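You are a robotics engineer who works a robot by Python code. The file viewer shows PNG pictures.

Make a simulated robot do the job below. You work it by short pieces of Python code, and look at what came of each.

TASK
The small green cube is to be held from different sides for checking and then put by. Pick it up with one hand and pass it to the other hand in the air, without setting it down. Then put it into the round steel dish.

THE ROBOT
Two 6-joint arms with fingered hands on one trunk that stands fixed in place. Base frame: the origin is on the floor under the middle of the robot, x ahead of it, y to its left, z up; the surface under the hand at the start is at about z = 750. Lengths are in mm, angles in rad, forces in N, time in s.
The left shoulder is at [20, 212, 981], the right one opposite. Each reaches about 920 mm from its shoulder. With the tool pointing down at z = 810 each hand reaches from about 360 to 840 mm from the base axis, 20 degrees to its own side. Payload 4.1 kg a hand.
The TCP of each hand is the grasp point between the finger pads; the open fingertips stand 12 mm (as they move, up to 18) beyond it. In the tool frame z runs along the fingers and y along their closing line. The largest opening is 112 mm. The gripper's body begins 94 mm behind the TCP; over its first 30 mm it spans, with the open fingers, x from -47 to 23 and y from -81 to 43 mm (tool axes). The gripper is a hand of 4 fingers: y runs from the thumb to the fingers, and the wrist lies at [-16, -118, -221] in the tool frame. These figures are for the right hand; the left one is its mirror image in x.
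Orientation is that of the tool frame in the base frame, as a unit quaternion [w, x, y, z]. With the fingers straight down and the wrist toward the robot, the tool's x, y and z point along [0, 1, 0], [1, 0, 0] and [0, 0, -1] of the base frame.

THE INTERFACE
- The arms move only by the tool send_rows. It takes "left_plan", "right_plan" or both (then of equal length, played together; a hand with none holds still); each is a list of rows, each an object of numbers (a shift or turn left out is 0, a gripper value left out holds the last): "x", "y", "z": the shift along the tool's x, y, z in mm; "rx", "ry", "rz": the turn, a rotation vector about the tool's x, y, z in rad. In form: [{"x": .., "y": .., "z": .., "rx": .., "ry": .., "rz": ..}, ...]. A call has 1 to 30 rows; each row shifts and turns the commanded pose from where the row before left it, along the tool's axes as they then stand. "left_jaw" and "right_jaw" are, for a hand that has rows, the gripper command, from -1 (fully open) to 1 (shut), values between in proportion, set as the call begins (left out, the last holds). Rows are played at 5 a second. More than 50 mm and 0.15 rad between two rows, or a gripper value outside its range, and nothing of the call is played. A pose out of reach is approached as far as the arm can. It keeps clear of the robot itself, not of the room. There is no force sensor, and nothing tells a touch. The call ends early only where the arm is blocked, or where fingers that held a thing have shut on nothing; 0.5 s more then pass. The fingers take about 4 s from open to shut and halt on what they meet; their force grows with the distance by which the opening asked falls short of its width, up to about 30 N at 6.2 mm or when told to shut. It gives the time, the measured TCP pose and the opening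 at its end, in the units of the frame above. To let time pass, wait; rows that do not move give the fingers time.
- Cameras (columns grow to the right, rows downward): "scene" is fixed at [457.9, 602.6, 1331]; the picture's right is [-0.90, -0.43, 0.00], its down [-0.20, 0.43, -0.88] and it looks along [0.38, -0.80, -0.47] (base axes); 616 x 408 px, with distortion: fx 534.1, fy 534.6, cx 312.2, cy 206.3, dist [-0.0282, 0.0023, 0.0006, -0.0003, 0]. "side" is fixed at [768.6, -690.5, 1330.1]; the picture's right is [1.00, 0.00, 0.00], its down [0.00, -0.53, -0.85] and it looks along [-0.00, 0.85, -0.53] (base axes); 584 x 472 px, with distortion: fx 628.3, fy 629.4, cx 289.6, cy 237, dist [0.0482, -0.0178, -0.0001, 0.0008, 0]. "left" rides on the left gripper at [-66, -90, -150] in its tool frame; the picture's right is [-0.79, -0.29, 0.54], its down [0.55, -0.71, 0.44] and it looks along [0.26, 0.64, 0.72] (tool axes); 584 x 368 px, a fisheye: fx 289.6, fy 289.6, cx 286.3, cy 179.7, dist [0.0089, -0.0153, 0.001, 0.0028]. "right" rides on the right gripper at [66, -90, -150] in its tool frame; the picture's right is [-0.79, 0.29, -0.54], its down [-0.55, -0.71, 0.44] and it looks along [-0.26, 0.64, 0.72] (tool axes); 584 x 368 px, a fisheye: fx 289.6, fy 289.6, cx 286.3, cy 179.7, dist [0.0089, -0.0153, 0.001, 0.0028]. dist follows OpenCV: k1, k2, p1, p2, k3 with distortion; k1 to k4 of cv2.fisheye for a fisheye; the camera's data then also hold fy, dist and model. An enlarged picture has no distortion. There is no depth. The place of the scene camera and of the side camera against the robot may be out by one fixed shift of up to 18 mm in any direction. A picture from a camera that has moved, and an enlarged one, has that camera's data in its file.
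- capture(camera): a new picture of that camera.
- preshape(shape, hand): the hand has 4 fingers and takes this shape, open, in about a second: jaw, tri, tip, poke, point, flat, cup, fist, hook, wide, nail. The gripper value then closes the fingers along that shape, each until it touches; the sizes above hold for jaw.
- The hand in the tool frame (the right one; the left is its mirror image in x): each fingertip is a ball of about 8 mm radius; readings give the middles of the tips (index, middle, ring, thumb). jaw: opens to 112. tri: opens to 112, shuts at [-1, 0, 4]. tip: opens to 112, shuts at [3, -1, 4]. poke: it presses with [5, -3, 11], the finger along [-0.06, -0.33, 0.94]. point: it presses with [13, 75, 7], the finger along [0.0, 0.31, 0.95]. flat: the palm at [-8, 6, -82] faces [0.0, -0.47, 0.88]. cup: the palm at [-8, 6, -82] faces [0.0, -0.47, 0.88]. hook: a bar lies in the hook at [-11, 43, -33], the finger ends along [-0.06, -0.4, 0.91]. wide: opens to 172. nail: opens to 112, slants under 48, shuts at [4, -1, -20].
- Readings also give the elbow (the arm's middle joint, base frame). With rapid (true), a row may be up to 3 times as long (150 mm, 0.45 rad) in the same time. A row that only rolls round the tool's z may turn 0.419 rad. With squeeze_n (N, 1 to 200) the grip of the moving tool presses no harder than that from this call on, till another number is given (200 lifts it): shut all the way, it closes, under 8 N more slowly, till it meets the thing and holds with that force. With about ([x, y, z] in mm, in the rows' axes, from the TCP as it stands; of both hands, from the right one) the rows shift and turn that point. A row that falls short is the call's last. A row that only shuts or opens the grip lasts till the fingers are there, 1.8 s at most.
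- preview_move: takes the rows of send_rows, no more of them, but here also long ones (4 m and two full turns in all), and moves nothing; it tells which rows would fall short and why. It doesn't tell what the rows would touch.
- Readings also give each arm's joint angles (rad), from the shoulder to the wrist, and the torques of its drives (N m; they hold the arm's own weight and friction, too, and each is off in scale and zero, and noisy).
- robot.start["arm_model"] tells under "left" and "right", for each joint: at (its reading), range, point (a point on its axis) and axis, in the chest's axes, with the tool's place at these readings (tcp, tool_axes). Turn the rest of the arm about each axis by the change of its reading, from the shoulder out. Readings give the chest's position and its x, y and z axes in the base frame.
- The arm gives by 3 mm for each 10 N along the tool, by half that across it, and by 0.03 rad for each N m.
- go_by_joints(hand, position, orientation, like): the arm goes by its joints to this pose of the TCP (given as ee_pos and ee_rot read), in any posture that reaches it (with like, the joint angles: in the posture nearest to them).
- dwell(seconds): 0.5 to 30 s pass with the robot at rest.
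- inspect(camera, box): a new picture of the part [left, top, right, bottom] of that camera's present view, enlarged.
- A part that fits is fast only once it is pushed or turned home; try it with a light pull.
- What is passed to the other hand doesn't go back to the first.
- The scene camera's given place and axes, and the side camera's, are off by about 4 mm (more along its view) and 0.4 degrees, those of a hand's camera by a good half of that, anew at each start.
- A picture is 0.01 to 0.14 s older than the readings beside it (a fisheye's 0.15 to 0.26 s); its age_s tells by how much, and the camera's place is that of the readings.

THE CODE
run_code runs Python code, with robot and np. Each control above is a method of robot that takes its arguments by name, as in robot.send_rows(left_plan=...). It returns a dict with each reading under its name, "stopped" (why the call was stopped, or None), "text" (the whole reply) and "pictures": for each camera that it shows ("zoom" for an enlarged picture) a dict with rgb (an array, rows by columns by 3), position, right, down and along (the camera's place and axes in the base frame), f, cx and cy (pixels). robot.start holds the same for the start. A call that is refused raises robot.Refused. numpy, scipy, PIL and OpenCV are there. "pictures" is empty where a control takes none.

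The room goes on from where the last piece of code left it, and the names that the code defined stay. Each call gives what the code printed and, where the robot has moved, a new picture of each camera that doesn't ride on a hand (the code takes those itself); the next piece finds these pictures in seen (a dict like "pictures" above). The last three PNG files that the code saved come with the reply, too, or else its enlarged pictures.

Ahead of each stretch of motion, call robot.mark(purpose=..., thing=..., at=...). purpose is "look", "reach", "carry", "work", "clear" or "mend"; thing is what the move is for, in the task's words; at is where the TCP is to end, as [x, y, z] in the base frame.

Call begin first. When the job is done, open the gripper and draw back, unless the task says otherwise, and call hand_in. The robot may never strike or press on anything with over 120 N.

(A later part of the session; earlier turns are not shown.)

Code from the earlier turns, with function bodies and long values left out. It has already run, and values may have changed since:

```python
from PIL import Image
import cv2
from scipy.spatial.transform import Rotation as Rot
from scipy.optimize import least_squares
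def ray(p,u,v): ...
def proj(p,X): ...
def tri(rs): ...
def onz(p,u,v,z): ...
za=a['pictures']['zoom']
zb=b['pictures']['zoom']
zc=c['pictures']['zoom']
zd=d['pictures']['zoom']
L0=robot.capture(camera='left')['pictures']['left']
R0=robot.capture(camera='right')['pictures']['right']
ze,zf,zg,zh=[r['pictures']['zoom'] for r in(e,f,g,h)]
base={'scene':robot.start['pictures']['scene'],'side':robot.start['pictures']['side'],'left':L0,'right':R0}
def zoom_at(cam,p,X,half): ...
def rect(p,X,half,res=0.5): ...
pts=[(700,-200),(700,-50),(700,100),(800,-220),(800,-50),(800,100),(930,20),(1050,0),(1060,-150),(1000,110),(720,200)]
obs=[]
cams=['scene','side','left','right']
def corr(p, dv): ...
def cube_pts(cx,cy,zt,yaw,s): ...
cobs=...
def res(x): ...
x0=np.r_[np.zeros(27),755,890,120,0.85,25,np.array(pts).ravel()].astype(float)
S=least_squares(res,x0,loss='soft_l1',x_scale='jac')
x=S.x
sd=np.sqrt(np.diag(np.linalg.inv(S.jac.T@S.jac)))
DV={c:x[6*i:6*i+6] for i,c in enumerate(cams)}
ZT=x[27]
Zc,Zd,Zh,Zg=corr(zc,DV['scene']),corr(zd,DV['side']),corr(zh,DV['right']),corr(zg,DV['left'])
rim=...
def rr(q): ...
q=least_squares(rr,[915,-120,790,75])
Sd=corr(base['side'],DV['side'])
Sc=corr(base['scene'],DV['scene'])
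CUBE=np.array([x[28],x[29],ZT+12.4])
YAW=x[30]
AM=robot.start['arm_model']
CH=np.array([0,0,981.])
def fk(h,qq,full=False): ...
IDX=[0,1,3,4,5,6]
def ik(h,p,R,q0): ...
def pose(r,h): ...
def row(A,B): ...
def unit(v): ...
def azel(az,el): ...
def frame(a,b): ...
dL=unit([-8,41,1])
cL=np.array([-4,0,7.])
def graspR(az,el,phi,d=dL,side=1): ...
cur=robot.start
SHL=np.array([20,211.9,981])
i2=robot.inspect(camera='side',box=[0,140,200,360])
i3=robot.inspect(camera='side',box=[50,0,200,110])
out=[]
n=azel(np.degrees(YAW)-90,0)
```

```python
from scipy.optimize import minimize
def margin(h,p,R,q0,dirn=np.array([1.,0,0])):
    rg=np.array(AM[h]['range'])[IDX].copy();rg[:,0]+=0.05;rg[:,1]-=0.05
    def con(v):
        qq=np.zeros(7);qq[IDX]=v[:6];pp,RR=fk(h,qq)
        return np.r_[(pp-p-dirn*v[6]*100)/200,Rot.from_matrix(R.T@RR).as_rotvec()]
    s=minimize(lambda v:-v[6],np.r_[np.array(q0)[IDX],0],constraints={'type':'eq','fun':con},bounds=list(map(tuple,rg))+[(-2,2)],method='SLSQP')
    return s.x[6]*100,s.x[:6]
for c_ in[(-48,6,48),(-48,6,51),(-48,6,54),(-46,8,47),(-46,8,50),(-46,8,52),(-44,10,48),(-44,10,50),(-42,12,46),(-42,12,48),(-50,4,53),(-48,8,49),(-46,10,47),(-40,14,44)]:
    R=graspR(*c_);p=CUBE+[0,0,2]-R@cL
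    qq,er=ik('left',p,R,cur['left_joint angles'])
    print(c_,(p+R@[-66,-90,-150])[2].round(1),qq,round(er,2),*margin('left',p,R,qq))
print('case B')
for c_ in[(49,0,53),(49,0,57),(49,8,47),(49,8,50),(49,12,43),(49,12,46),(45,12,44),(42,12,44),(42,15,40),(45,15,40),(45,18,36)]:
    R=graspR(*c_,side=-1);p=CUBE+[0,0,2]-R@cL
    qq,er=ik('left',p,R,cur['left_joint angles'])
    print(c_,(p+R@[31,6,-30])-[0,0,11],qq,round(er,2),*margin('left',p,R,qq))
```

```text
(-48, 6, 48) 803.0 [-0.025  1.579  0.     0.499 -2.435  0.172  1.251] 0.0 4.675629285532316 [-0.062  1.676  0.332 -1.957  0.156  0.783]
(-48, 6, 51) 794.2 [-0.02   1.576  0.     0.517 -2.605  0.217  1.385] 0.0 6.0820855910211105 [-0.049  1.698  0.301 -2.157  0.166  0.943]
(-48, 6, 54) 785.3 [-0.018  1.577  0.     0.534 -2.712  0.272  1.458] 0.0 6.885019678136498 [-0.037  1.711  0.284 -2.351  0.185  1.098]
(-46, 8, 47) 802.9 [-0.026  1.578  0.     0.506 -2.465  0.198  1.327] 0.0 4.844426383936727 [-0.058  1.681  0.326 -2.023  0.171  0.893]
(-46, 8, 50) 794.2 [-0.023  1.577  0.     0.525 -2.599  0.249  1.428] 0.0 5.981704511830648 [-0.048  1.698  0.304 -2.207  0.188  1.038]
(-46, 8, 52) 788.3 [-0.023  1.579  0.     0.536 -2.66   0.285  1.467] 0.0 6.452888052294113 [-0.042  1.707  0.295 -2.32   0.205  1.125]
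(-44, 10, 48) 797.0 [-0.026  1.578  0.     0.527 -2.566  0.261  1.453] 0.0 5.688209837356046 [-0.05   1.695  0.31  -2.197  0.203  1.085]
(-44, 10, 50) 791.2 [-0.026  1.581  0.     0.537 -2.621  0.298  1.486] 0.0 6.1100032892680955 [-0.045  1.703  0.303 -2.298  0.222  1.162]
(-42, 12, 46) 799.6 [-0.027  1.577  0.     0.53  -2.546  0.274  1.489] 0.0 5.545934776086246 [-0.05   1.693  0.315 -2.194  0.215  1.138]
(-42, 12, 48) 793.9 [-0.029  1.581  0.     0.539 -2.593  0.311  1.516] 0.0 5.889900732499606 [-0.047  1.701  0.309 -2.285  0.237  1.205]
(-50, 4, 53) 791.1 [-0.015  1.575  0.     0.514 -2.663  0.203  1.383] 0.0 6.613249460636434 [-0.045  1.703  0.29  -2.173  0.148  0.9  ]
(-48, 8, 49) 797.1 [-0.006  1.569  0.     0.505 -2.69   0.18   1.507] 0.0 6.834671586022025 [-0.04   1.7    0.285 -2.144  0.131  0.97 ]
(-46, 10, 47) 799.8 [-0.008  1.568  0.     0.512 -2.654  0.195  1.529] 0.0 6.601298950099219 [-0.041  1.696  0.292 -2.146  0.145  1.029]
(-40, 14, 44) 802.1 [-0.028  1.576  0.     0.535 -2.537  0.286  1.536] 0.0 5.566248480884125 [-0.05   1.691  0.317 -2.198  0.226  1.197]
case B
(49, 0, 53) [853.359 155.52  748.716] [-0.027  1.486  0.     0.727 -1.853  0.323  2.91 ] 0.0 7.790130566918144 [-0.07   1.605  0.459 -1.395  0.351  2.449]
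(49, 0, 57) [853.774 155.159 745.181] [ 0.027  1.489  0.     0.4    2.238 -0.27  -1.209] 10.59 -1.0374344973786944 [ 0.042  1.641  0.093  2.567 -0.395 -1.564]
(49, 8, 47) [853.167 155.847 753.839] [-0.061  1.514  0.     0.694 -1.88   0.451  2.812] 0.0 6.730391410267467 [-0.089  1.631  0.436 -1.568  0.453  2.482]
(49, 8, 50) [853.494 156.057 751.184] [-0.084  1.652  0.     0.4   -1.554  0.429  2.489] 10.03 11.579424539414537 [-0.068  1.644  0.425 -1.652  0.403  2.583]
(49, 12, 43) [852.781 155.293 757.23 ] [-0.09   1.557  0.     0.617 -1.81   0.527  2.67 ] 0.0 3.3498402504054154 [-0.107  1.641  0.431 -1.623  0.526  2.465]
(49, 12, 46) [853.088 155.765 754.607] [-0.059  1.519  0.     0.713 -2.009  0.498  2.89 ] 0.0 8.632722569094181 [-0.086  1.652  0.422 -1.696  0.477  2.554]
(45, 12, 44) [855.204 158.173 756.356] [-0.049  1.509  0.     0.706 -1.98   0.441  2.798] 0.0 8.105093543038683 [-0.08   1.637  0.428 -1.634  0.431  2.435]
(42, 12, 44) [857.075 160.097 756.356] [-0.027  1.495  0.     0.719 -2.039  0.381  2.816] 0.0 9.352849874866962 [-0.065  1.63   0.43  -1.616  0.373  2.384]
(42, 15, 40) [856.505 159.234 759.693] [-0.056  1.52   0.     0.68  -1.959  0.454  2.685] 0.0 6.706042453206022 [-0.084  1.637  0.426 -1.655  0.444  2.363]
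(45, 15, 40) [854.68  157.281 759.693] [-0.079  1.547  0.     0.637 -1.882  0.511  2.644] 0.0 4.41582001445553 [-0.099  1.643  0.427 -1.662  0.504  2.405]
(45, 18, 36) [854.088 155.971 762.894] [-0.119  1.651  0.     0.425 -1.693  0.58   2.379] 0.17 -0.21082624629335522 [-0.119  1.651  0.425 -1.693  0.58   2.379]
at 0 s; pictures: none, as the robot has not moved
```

```python
RG=graspR(-49,5,51);PG=CUBE+[0,0,2.5]-RG@cL
qG,er=ik('left',PG,RG,cur['left_joint angles']);print(PG,qG,er,margin('left',PG,RG,qG)[0])
def raised(p,R,sh,dz):
    r=p-sh;ax=unit(np.cross(r,[0,0,1]));Q=Rot.from_rotvec(ax*dz/np.linalg.norm(r[:2])).as_matrix()
    return sh+Q@r,Q@R
PP,RP=raised(PG,RG,SHL,45)
qP,er=ik('left',PP,RP,qG);print(PP,qP,er)
def ease(n,a=0.3):
    t=np.linspace(0,1,2001);v=np.minimum(1,np.minimum(t,1-t)/a);s=np.cumsum(v);s/=s[-1]
    return np.interp(np.arange(1,n+1)/n,t,s)
def rows(A,poses):
    o=[]
    for B in poses:o.append(row(A,B));A=B
    return o
def lim(rs): return max(np.linalg.norm([r['x'],r['y'],r['z']]) for r in rs),max(np.linalg.norm([r['rx'],r['ry'],r['rz']]) for r in rs)
q0=np.array(AM['left']['at'])
path=[fk('left',q0+(qP-q0)*s) for s in ease(16)]
for p,R in path: print(p.round(0),(p+R@[-66,-90,-150]).round(0))
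CMD={'left':pose(cur,'left'),'right':pose(cur,'right')}
rs=rows(CMD['left'],path);print(lim(rs));print(robot.preview_move(left_plan=rs)['text'])
# hand model in the left tool frame
def totool(r,h):
    p,R=pose(cur,h);M=np.diag([1,1,1] if h=='left' else [-1,1,1])
    return M@R.T@(r[0]-p),M@R.T@r[1]
I1=corr(robot.inspect(camera='scene',box=[340,20,616,290])['pictures']['zoom'],DV['scene']);I2=corr(i2['pictures']['zoom'],DV['side']);I3=corr(i3['pictures']['zoom'],DV['side'])
for nme,o in dict(ttip=[(I1,427,372),(I2,29,377),(I3,100,352)],tip=[(I1,423,343),(I2,31,336),(I3,103,291)],tmcp=[(I1,415,281),(I2,47,248),(I3,122,192)],rmcp=[(I1,273,229),(I2,217,225)],rpip=[(I1,215,288),(I2,314,341)],rtip=[(I1,211,347),(I2,343,437)],ipip=[(I1,261,272),(I3,388,250)]).items():
    print(nme,*tri([totool(ray(p,u,v),'right' if p is I2 else 'left') for p,u,v in o]))
for nme,uv,xx in[('tbase',(130,40),-5),('imcp',(335,98),-14),('idip',(432,318),-13),('mpip',(464,212),3),('mdip',(466,298),11)]:
    o,d_=totool(ray(I3,*uv),'left');print(nme,o+d_*(xx-o[0])/d_[0])
Image.fromarray(np.zeros((8,8,3),np.uint8)).save('c.png')
```

```text
[889.616 122.669 773.653] [-0.019  1.575  0.     0.512 -2.583  0.194  1.345] 8.128455745820293e-13 6.04469651038124
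[899.078 121.698 818.908] [-0.037  1.526  0.     0.511 -2.584  0.193  1.349] 4.365035148231498e-13
[ 535.  167. 1046.] [ 444.  100. 1195.]
[ 555.  166. 1048.] [ 458.   97. 1193.]
[ 586.  164. 1051.] [ 482.   92. 1189.]
[ 628.  161. 1053.] [ 514.   86. 1180.]
[ 678.  157. 1051.] [ 552.   79. 1165.]
[ 727.  153. 1045.] [ 590.   73. 1143.]
[ 770.  148. 1033.] [ 623.   68. 1116.]
[ 808.  142. 1015.] [ 653.   64. 1084.]
[839. 137. 992.] [ 677.   62. 1047.]
[864. 132. 963.] [ 696.   62. 1006.]
[882. 128. 928.] [710.  63. 961.]
[893. 125. 892.] [717.  66. 916.]
[898. 123. 861.] [720.  69. 880.]
[899. 122. 838.] [720.  71. 854.]
[899. 122. 824.] [719.  73. 838.]
[899. 122. 819.] [719.  74. 832.]
(np.float64(50.371481686322795), np.float64(0.10655115184372535))
every row is in reach
left fingertips at the last pose, as now bent (base frame): [[942.0, 73.0, 825.0], [949.0, 87.0, 843.0], [952.0, 99.0, 862.0], [856.0, 164.0, 799.0]]
ttip [ -1.84  -67.085   1.831] [np.float64(0.6772654554199872), np.float64(0.6855862931645581), np.float64(0.325808926389329)]
tip [ -0.441 -61.756 -19.014] [np.float64(1.051767454563635), np.float64(0.19873743931296306), np.float64(1.0324466254003926)]
tmcp [ -5.448 -49.102 -55.316] [np.float64(0.374046754285812), np.float64(0.3355790185056342), np.float64(0.5584761311185844)]
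rmcp [ 31.247  27.947 -88.74 ] [np.float64(0.4316453356082233), np.float64(0.4316453356083507)]
rpip [ 41.202  56.989 -48.56 ] [np.float64(0.36874387743839904), np.float64(0.3687438774384326)]
rtip [34.567 60.137 -1.145] [np.float64(0.5730893320449518), np.float64(0.573089332044924)]
ipip [-10.796  42.843 -37.163] [np.float64(1.63982457331779), np.float64(1.6398245733178085)]
tbase [  -5.     -37.506 -104.911]
imcp [-14.     30.113 -88.429]
idip [-13.     54.231 -13.872]
mpip [  3.     65.951 -46.175]
mdip [ 11.     62.148 -13.473]
at 0 s; pictures: scene, side, c.png
```

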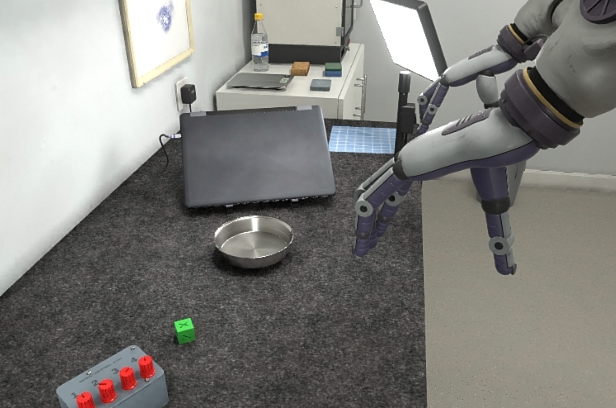

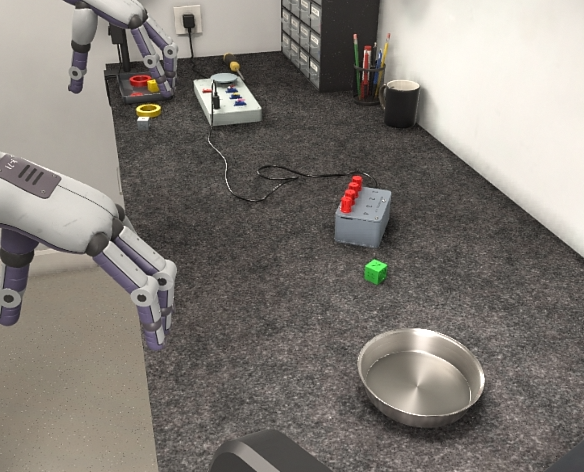

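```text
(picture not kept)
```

```python
def qs(s):
    w=np.full(7,s);w[:2]=s+0.25*s*(1-s);return q0+(qP-q0)*w
path=[fk('left',qs(s)) for s in ease(17)]
rs=rows(CMD['left'],path);print(lim(rs),[tuple(p.round(0)) for p,_ in path[::3]])
pv=robot.preview_move(left_plan=rs);print(pv['text'])
assert 'every row is in reach' in pv['text']
robot.mark(purpose='reach',thing='small green cube',at=[float(v) for v in PG.round(0)])
r=robot.preshape(shape='tip',hand='left');print(r['left_fingertips'])
cur=robot.send_rows(left_plan=rs,left_jaw=0.1);CMD['left']=path[-1]
print(cur['text'])
def err(h):
    p,R=pose(cur,h);return p-CMD[h][0],Rot.from_matrix(R@CMD[h][1].T).as_rotvec()
print(err('left'))
L1=robot.capture(camera='left')['pictures']['left']
s1=robot.inspect(camera='side',box=[220,150,430,320])['pictures']['zoom'];s2=robot.inspect(camera='scene',box=[140,230,400,400])['pictures']['zoom']
def show(*ps):
    for i,p in enumerate(ps): Image.fromarray(p['rgb'] if isinstance(p,dict) else p).save(f'v{i}.png')
show(L1,s1,s2)
```

```text
(np.float64(50.62462057130436), np.float64(0.09519409168465183)) [(np.float64(535.0), np.float64(166.0), np.float64(1044.0)), (np.float64(619.0), np.float64(160.0), np.float64(1031.0)), (np.float64(755.0), np.float64(146.0), np.float64(982.0)), (np.float64(847.0), np.float64(131.0), np.float64(916.0)), (np.float64(890.0), np.float64(122.0), np.float64(851.0)), (np.float64(899.0), np.float64(122.0), np.float64(821.0))]
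every row is in reach
left fingertips at the last pose, as now bent (base frame): [[942.0, 73.0, 825.0], [949.0, 87.0, 842.0], [952.0, 99.0, 862.0], [856.0, 163.0, 799.0]]
[[-12.0, 62.0, 4.4], [11.5, -15.0, -33.1], [27.3, -16.9, -37.0], [-0.2, -63.7, 2.1]]
Traceback (most recent call last):
  File "code11", line 10, in <module>
    cur=robot.send_rows(left_plan=rs,left_jaw=0.1);CMD['left']=path[-1]
Refused: row 6 steps farther than a row can; nothing moved
at 1 s; pictures: scene, side
```

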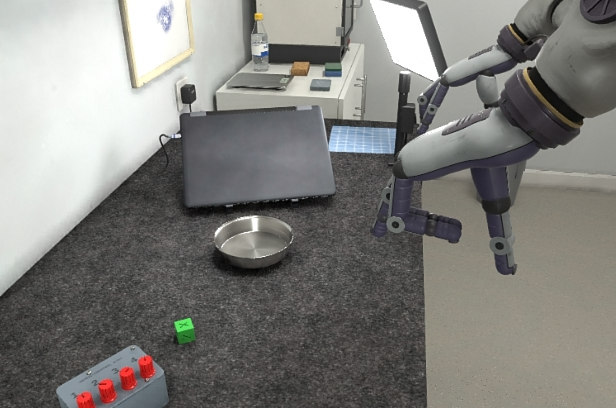

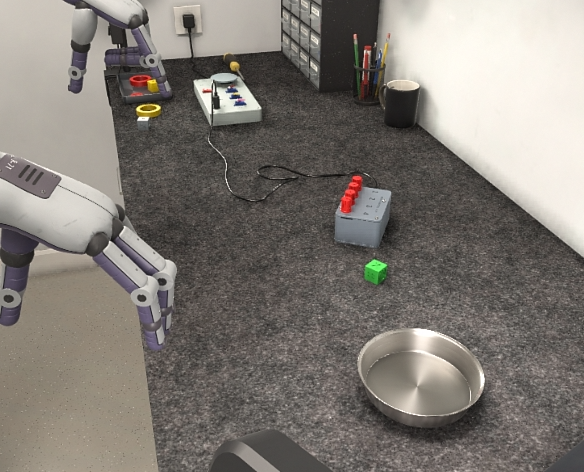

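```python
path=[fk('left',qs(s)) for s in ease(18)]
rs=rows(CMD['left'],path);print(lim(rs))
cur=robot.send_rows(left_plan=rs,left_jaw=0.1);CMD['left']=path[-1]
print(cur['text'])
def err(h):
    p,R=pose(cur,h);return p-CMD[h][0],Rot.from_matrix(R@CMD[h][1].T).as_rotvec()
print(err('left'))
L1=robot.capture(camera='left')['pictures']['left']
s1=robot.inspect(camera='side',box=[220,150,430,320])['pictures']['zoom'];s2=robot.inspect(camera='scene',box=[140,230,400,400])['pictures']['zoom']
def show(*ps):
    for i,p in enumerate(ps): Image.fromarray(p['rgb'] if isinstance(p,dict) else p).save(f'v{i}.png')
show(L1,s1,s2)
```

```text
(np.float64(48.28324190488793), np.float64(0.089747513971284))
time_s: 4.8
left_ee_pos: [899.7, 120.0, 817.1]
left_ee_rot: [-0.05, 0.793, 0.41, 0.448]
left_width: 47.9
left_shape: tip
left_fingertips: [[-9.5, 31.3, 5.1], [10.7, -15.7, -34.4], [25.9, -20.8, -44.8], [-0.2, -33.8, 4.1]]
left_joint angles: [-0.04, 1.532, 0.0, 0.503, -2.573, 0.192, 1.339]
left_joint torques: [-9.22, -23.41, 0.28, -9.65, 0.18, 0.93, -0.04]
left_elbow: [393.0, 190.6, 965.3]
right_ee_pos: [592.7, -276.5, 998.5]
right_ee_rot: [-0.001, 0.707, 0.707, 0.001]
right_width: 111.5
right_shape: jaw
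right_fingertips: [[12.5, 63.0, 4.3], [-10.9, 64.0, 4.3], [-33.5, 64.6, 0.3], [0.3, -63.4, 2.5]]
right_joint angles: [-0.11, 0.377, 0.0, 1.747, -0.785, 0.499, 0.595]
right_joint torques: [-6.33, -15.56, -0.08, -5.92, -1.53, -0.77, -0.08]
right_elbow: [189.4, -304.5, 1301.0]
left joints allow a turn about the tool's z of: [0.0, -0.524]
chest position: [0.5, -0.4, 981.8]
chest axes: [[1.0, 0.0, 0.0], [0.0, 1.0, 0.0], [0.0, 0.0, 1.0]]
(array([ 0.622, -1.698, -1.808]), array([-0.   ,  0.   , -0.001]))
at 5 s; pictures: scene, side, v0.png, v1.png, v2.png
```

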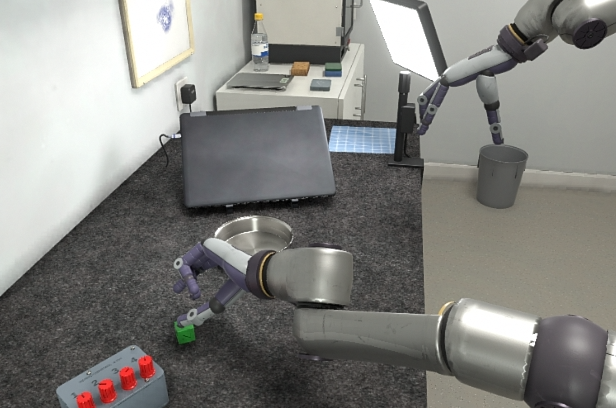

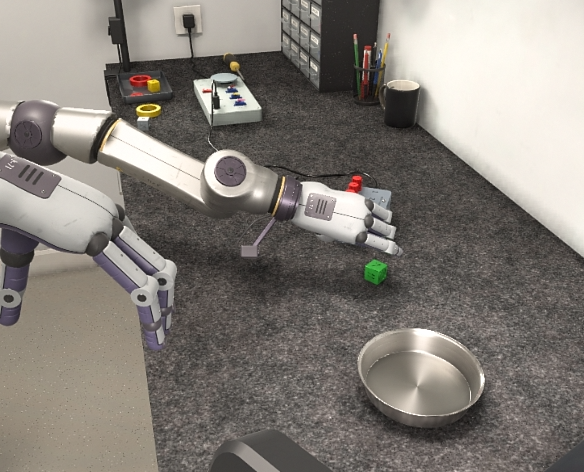

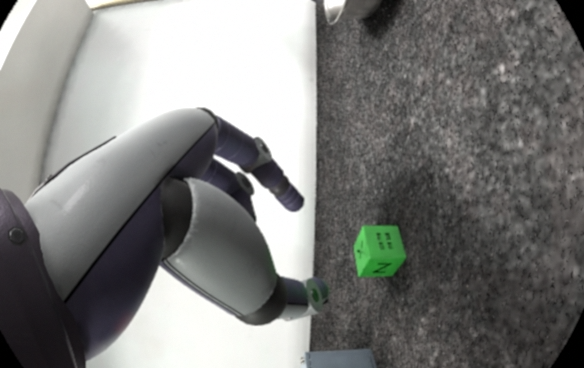

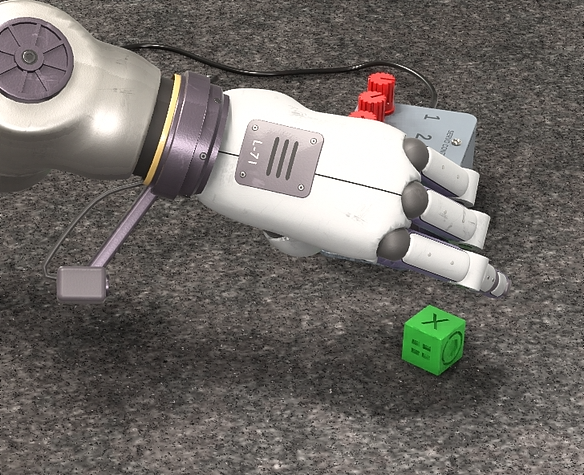

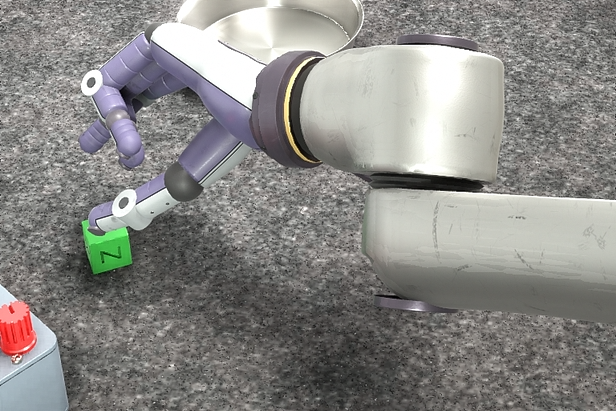

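```python
z1=robot.inspect(camera='left',box=[335,205,425,295])['pictures']['zoom']
D=cube_pts(x[28],x[29],ZT,YAW,x[31])
Z1=corr(z1,DV['left'])
print({k:proj(Z1,v)[0].round(0) for k,v in D.items()})
z1b=robot.inspect(camera='left',box=[240,150,420,330])['pictures']['zoom']
def tips(h,r=None):
    r=r or cur;p,R=pose(r,h);return p+np.array(r[h+'_fingertips'])@R.T
def draw(p,P,rad=8,col=(255,0,0),im=None):
    im=p['rgb'].copy() if im is None else im
    for X in np.atleast_2d(P):
        uv=proj(p,X)[0];cv2.circle(im,(int(round(uv[0])),int(round(uv[1]))),max(1,int(round(rad*p['f']/((X-p['position'])@p['along'])))),col,1)
    return im
show(z1,draw(corr(z1b,DV['left']),tips('left')),draw(corr(s2,DV['scene']),tips('left')))
```

```text
{'Eb': array([284., 229.]), 'Et': array([ 97., 222.]), 'Nb': array([339., 409.]), 'Nt': array([132., 402.]), 'Wb': array([416., 298.]), 'Wt': array([189., 291.]), 'Sb': array([349., 112.]), 'St': array([144., 104.])}
at 5 s; pictures: v0.png, v1.png, v2.png
```

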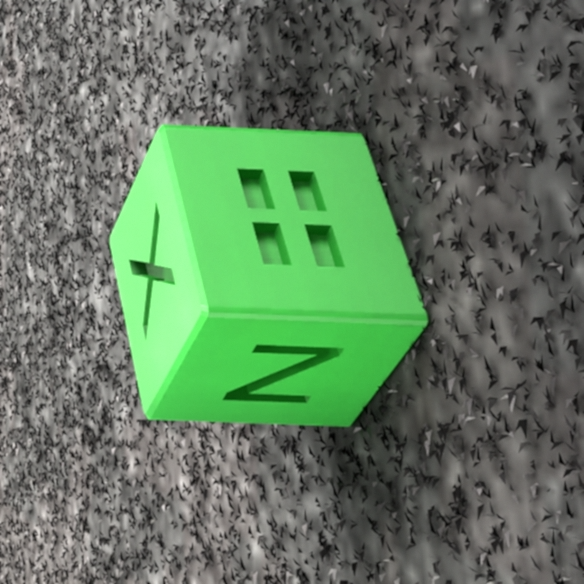

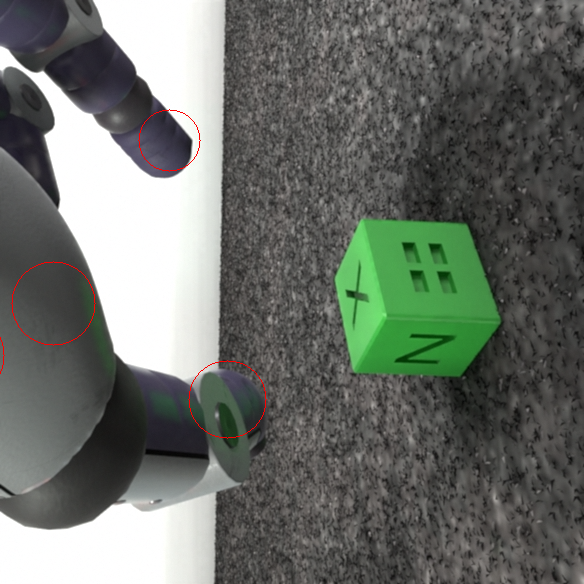

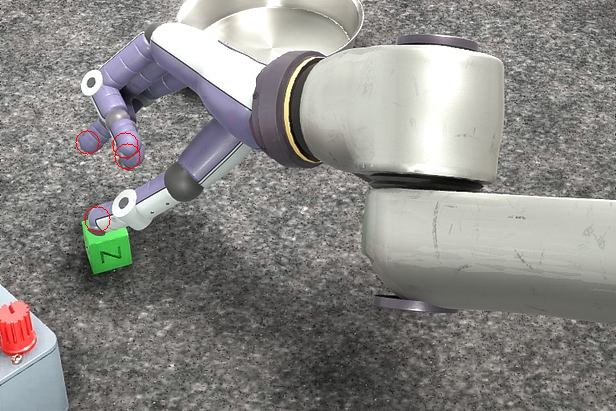

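```python
cobs.append(('left',z1,dict(Et=(108,241),Nb=(354,427),Nt=(145,420),Wb=(431,321),Wt=(204,313),Sb=(361,132),St=(161,124))))
S=least_squares(res,x,loss='soft_l1',x_scale='jac');x2=S.x
print(S.cost,x2[:24].reshape(4,6),x2[24:32])
cL=np.array([-4.3,-1,4.5])
PIN=np.array([892.5,124.2,765.7])
off=err('left')[0]
PG=PIN-RG@cL-off
print(PG,*ik('left',PG+off-[0.5,-0.3,0.8],RG,qG),margin('left',PG,RG,qG)[0])
from scipy.spatial.transform import Slerp
def lerp(A,B,s,sp=None):
    sp=s if sp is None else np.array(sp)
    return A[0]+(B[0]-A[0])*sp,A[1]@Rot.from_rotvec(Rot.from_matrix(A[1].T@B[1]).as_rotvec()*s).as_matrix()
path=[lerp(CMD['left'],(PG,RG),s,[s+0.6*s*(1-s),1-(1-s)**2,s]) for s in ease(7)]
for p,R in path: print(p,*ik('left',p,R,qG))
rs=rows(CMD['left'],path);print(robot.preview_move(left_plan=rs)['text'])
```

```text
16.533590929876883 [[ 5.817  9.146 -3.137 -0.006 -0.002 -0.005]
 [-8.899 -0.971  5.931 -0.    -0.    -0.003]
 [-2.572 -0.526  1.224 -0.004 -0.003  0.003]
 [-0.399 -0.868  2.355 -0.003 -0.    -0.002]] [ -8.521   5.153  -3.916 751.133 894.319 125.803   0.862  24.597]
[891.007 125.798 773.75 ] [-0.017  1.597  0.     0.472 -2.541  0.179  1.302] 7.432742080614816e-13 5.114127650994436
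[898.459 122.088 816.706] [-0.035  1.526  0.     0.516 -2.593  0.194  1.358] 3.5957196961819565e-13
[896.747 123.139 810.115] [-0.03   1.526  0.     0.526 -2.612  0.197  1.376] 2.3828540261798653e-12
[894.702 124.314 800.921] [-0.025  1.533  0.     0.531 -2.624  0.197  1.386] 3.268656603453748e-13
[893.056 125.15  791.705] [-0.02   1.544  0.     0.527 -2.621  0.195  1.382] 1.2805200944424184e-13
[891.816 125.644 782.512] [-0.017  1.561  0.     0.513 -2.601  0.19   1.361] 3.7122557679154355e-13
[891.175 125.788 775.937] [-0.016  1.577  0.     0.497 -2.574  0.184  1.334] 1.0729345344478865e-12
[891.007 125.798 773.75 ] [-0.016  1.584  0.     0.49  -2.562  0.182  1.321] 2.2524512900356283e-11
every row is in reach
left fingertips at the last pose, as now bent (base frame): [[913.0, 101.0, 771.0], [860.0, 126.0, 799.0], [855.0, 134.0, 816.0], [869.0, 149.0, 762.0]]
at 5 s; pictures: scene, side
```

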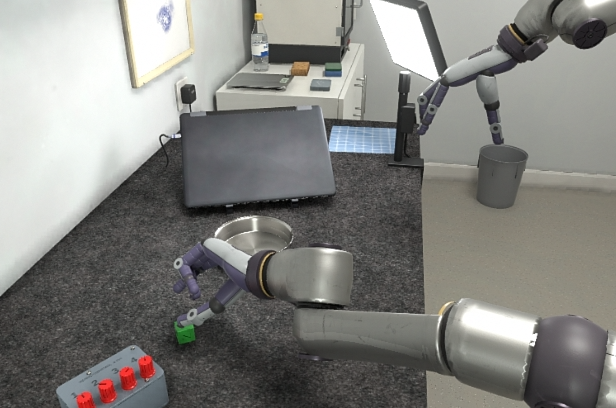

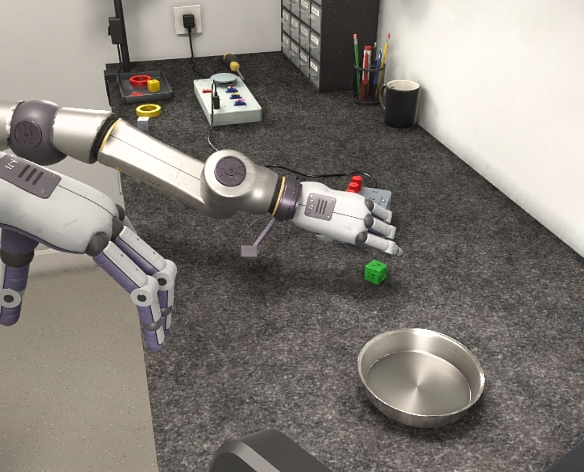

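```python
PIN=np.array([893.4,125.0,766.0]);PG=PIN-RG@cL-off
path=[lerp(CMD['left'],(PG,RG),s,[s+0.6*s*(1-s),1-(1-s)**2,s]) for s in ease(7)]
rs=rows(CMD['left'],path)
cur=robot.send_rows(left_plan=rs,left_jaw=0.2);CMD['left']=path[-1]
def brief(h):
    print(cur['time_s'],cur['stopped'],*[f"{k}: {cur[h+'_'+k]}" for k in('ee_pos','width','fingertips','joint angles','joint torques')],err(h),sep='\n')
brief('left');print(tips('left'))
z2=robot.inspect(camera='left',box=[230,170,390,330])['pictures']['zoom']
s1=robot.inspect(camera='side',box=[230,200,430,330])['pictures']['zoom'];s2=robot.inspect(camera='scene',box=[140,270,260,370])['pictures']['zoom']
show(z2,s1,s2)
```

```text
6.5
None
ee_pos: [892.2, 125.2, 776.7]
width: 43.8
fingertips: [[-8.5, 28.9, 5.1], [11.3, -15.1, -34.6], [27.0, -21.7, -44.3], [0.1, -30.8, 2.9]]
joint angles: [-0.016, 1.583, 0.0, 0.485, -2.571, 0.178, 1.333]
joint torques: [-8.58, -23.07, 0.3, -9.71, 0.09, 0.76, 0.06]
(array([ 0.293, -1.398,  2.65 ]), array([-0.003, -0.002, -0.001]))
[[913.377 103.286 774.509]
 [862.762 126.485 802.865]
 [856.586 135.968 818.867]
 [872.28  146.882 767.206]]
at 7 s; pictures: scene, side, v0.png, v1.png, v2.png
```

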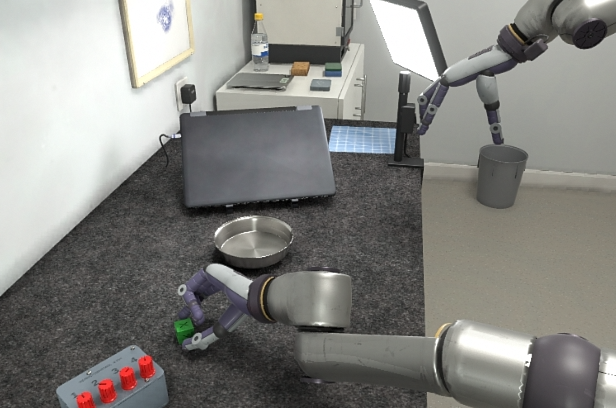

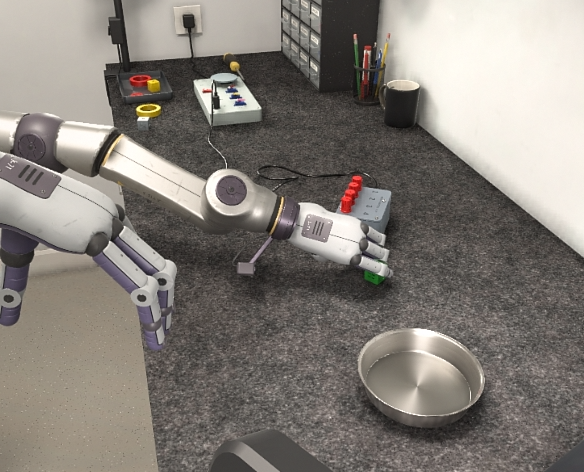

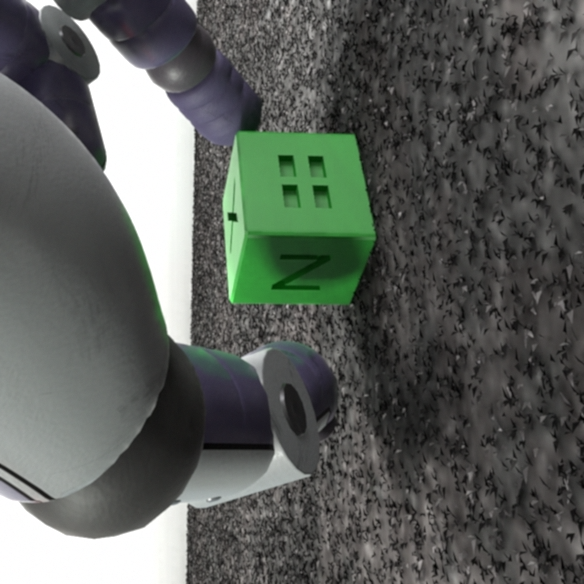

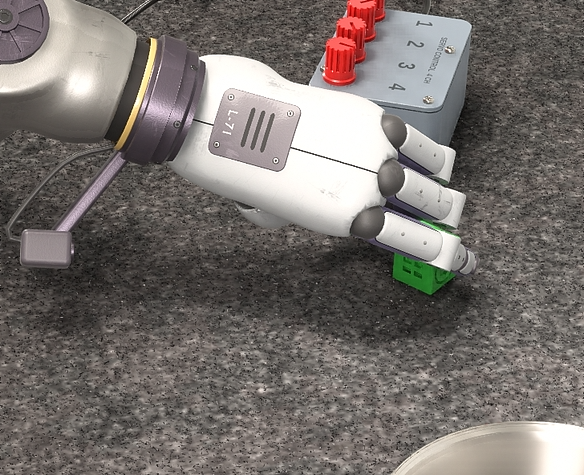

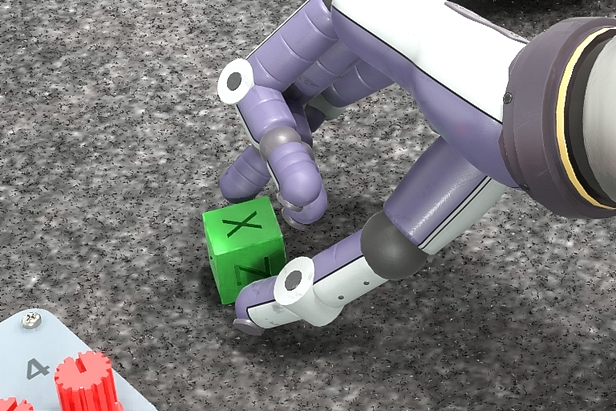

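```python
DV2={c:x2[6*i:6*i+6] for i,c in enumerate(cams)}
SZ=24.6
CP={n+l:np.array([i,j,k])*SZ/2 for n,(i,j) in dict(E=(1,-1),N=(1,1),W=(-1,1),S=(-1,-1)).items() for l,k in(('b',-1),('t',1))}
def fitcube(views,c0,R0_):
    def f(v):
        R=Rot.from_rotvec(v[3:]).as_matrix()@R0_
        return np.concatenate([(proj(p,v[:3]+R@CP[n])[0]-uv) for p,dd in views for n,uv in dd.items()])
    s=least_squares(f,np.r_[c0,0,0,0],x_scale='jac');print('rms',np.sqrt(np.mean(s.fun**2)))
    return s.x[:3],Rot.from_rotvec(s.x[3:]).as_matrix()@R0_
RC0=Rot.from_euler('z',YAW).as_matrix()
for dv in(DV,DV2):
    c_,Rc=fitcube([(corr(z2,dv['left']),dict(Nb=(352,304),Nt=(229,303),Wb=(376,238),Wt=(244,234),Sb=(356,134),St=(236,131)))],CUBE,RC0)
    print(c_,(tips('left')[[0,3]]-c_)@RC0)
show(draw(corr(z2,DV2['left']),tips('left')),draw(corr(s1,DV2['side']),tips('left')),draw(corr(s2,DV2['scene']),tips('left')))
```

```text
rms 0.7222201388173534
[893.38  123.256 760.035] [[ -2.156 -28.178  14.474]
 [  4.214  31.395   7.172]]
rms 0.7222213643359429
[894.425 123.253 761.69 ] [[ -2.833 -27.382  12.819]
 [  3.536  32.191   5.517]]
at 7 s; pictures: v0.png, v1.png, v2.png
```

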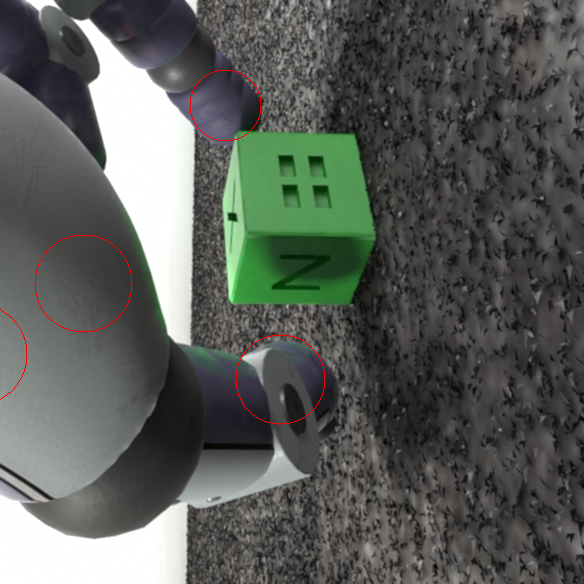

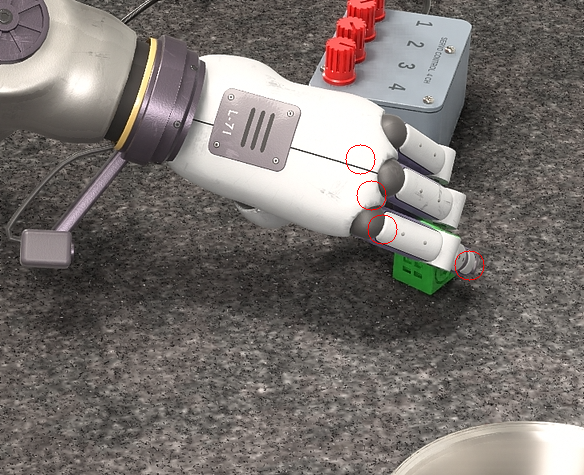

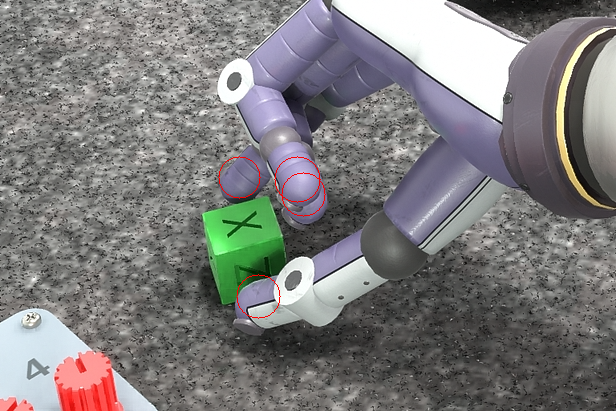

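```python
tgt=(CMD['left'][0]+[0.8,-1.3,-6.5],RG)
path=[lerp(CMD['left'],tgt,s) for s in(0.55,1)]
rs=rows(CMD['left'],path)
pv=robot.preview_move(left_plan=rs);assert 'every row is in reach' in pv['text'],pv['text']
robot.mark(purpose='reach',thing='small green cube',at=[float(v) for v in tgt[0].round(0)])
cur=robot.send_rows(left_plan=rs,left_jaw=0.33);CMD['left']=path[-1]
brief('left');T=tips('left');print(T)
if 762<(T[0,2]+T[3,2])/2<767:
    cur=robot.send_rows(left_plan=[{}],left_jaw=1,squeeze_n=12);brief('left');print(tips('left'))
z2=robot.inspect(camera='left',box=[230,170,390,330])['pictures']['zoom']
s1=robot.inspect(camera='side',box=[230,200,430,330])['pictures']['zoom'];s2=robot.inspect(camera='scene',box=[140,270,260,370])['pictures']['zoom']
show(z2,s1,s2)
```

```text
7.4
None
ee_pos: [892.2, 124.6, 768.1]
width: 34.4
fingertips: [[-7.9, 24.7, 4.4], [10.9, -15.6, -34.7], [27.4, -21.0, -45.0], [0.5, -25.7, 2.5]]
joint angles: [-0.016, 1.621, 0.0, 0.429, -2.512, 0.164, 1.272]
joint torques: [-8.98, -23.06, 0.27, -8.71, 0.18, 0.79, 0.02]
(array([-0.507, -0.698,  0.55 ]), array([-0.003, -0.002, -0.001]))
[[910.135 105.506 765.732]
 [862.224 125.929 793.906]
 [856.754 134.834 811.176]
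 [875.755 142.979 760.436]]
8.9
None
ee_pos: [892.8, 124.3, 768.6]
width: 19.3
fingertips: [[-6.7, 16.6, 4.5], [11.3, -20.0, -44.9], [27.2, -23.4, -54.1], [1.2, -19.3, 3.0]]
joint angles: [-0.016, 1.623, 0.0, 0.428, -2.512, 0.164, 1.274]
joint torques: [-9.2, -23.56, 0.29, -9.68, 0.12, 0.79, 0.01]
(array([ 0.093, -0.998,  1.05 ]), array([-0.003, -0.002, -0.001]))
[[905.424 111.32  765.017]
 [853.305 124.206 799.966]
 [849.774 131.922 816.609]
 [881.415 139.103 762.753]]
at 9 s; pictures: scene, side, v0.png, v1.png, v2.png
```

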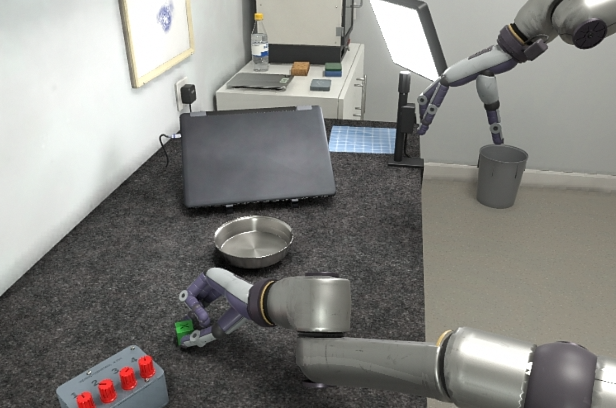

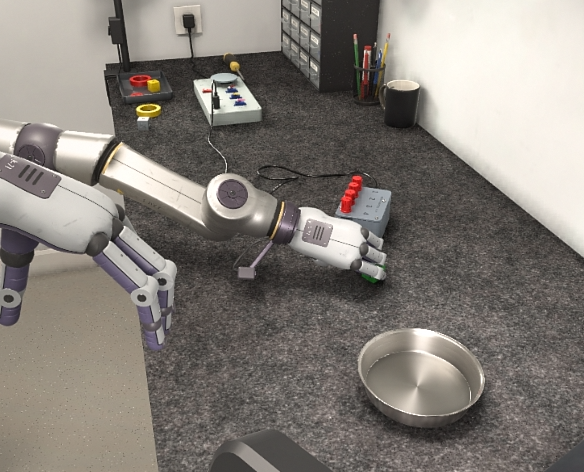

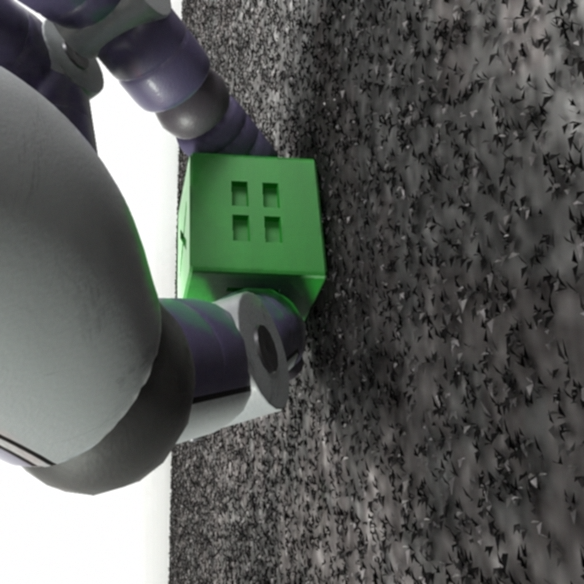

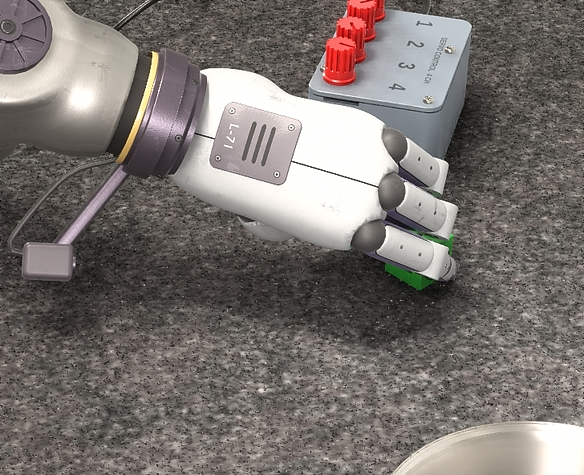

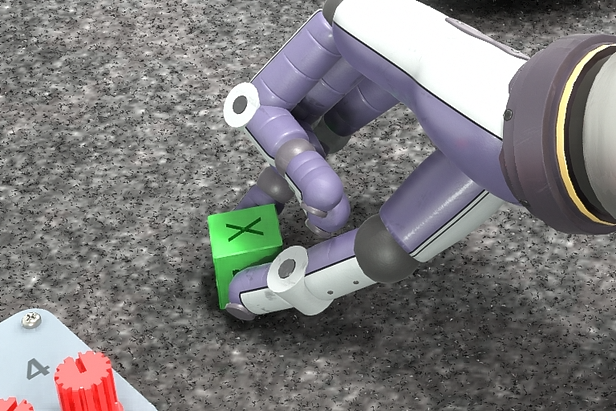

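```python
Z2,S1,S2=corr(z2,DV2['left']),corr(s1,DV2['side']),corr(s2,DV2['scene'])
vL=(Z2,dict(St=(190,153),Sb=(317,158),Wb=(328,277),Wt=(191,273)));vS=(S2,dict(Et=(208,214),St=(275,204),Wt=(283,245),Nt=(214,257),Nb=(221,309)))
for vs in([vL],[vS],[vL,vS]):
    c_,Rc=fitcube(vs,CUBE,RC0);print(c_,Rot.from_matrix(Rc).as_euler('zyx',degrees=True),(tips('left')[[0,3]]-c_)@Rc)
pL,RL=pose(cur,'left');cinL=RL.T@(c_-pL);RinL=RL.T@Rc;print(cinL,RinL)
for nme,o in dict(idip=[(Z2,194,105),(S2,272,186)],tmcp=[(Z2,130,385),(S2,388,248)],tipj=[(Z2,240,352),(S2,298,280)],rpip=[(S2,240,104),(S1,440,168)],imcp=[(S1,368,237),(S2,392,50)]).items():
    X,e_=tri([ray(p,u,v) for p,u,v in o]);print(nme,RL.T@(X-pL),e_[0])
def handmodel(w,h='left'):
    k=(w-20)/2
    tt=np.array([.5,-19.5-k,3]);ti=np.array([-1,-27-.78*k,-19]);tm=np.array([-4,-29-.45*k,-56]);tb=np.array([-5,-37,-105.])
    it=np.array([-7-.12*k,17+k,4.5]);idp=np.array([-8-.1*k,24+.7*k,-11]);ip=np.array([-10,36+.2*k,-38]);im=np.array([-14,30,-88.])
    u=min(1,k/7)
    mt=np.array([11,-20+4.5*u,-45+10.5*u]);mp=np.array([10,29+6*u,-36]);mm=np.array([9,33,-88.]);rt=np.array([27,-23+2*u,-54+9*u]);rp=np.array([32,23+5*u,-42]);rm=np.array([31,28,-89.])
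    C=[(tt,ti,9),(ti,ti,12.5),(ti,tm,10.5),(tm,tb,16),(it,idp,8),(idp,ip,9),(ip,ip,12),(ip,im,10.5),(mt,mp,9),(mp,mm,11.5),(rt,rp,9),(rp,rm,11.5),
       (im,np.array([0,-70,-155.]),18),(rm,np.array([25,-70,-155.]),18),(np.array([16,-80,-170.]),np.array([16,-118,-221.]),48),(np.array([-70,-100,-162.]),np.array([-70,-100,-162.]),26)]
    P=[];Rr=[]
    for a_,b_,r_ in C:
        n=max(1,int(np.linalg.norm(a_-b_)/(r_*.6))+1)
        for t in np.linspace(0,1,n):P.append(a_+(b_-a_)*t);Rr.append(r_)
    P=np.array(P)
    if h=='right':P[:,0]*=-1
    return P,np.array(Rr)
P,Rr=handmodel(20);ims=[]
for p in(Z2,S1,S2):
    im=p['rgb'].copy()
    for X,r_ in zip(pL+P@RL.T,Rr):
        if (X-p['position'])@p['along']>60: draw(p,X,r_,im=im)
    ims.append(im)
show(*ims)
```

```text
rms 0.3495676253999522
[890.464 128.221 765.38 ] [42.587  1.34   0.404] [[ -0.423 -22.57    0.106]
 [  0.737  14.077  -2.915]]
rms 0.4704040493658262
[891.27  128.32  763.907] [43.281 -0.588  1.845] [[ -1.308 -22.059   1.512]
 [  0.178  14.585  -1.399]]
rms 1.3087955324365597
[890.587 128.462 765.231] [43.008  1.074  0.296] [[ -0.844 -22.656   0.152]
 [  0.578  13.995  -2.705]]
[-0.642 -5.161  2.553] [[ 0.623  0.249  0.741]
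 [ 0.065 -0.961  0.268]
 [ 0.78  -0.119 -0.615]]
idip [ -5.843  19.487 -11.286] 0.5591970953167381
tmcp [ -1.962 -43.021 -54.308] 1.0709340594648609
tipj [  0.138 -30.691 -15.957] 0.4782122047288378
rpip [ 38.358  21.298 -37.106] 0.32307629636734564
imcp [ -6.864  29.8   -82.098] 5.730450373949972
at 9 s; pictures: v0.png, v1.png, v2.png
```

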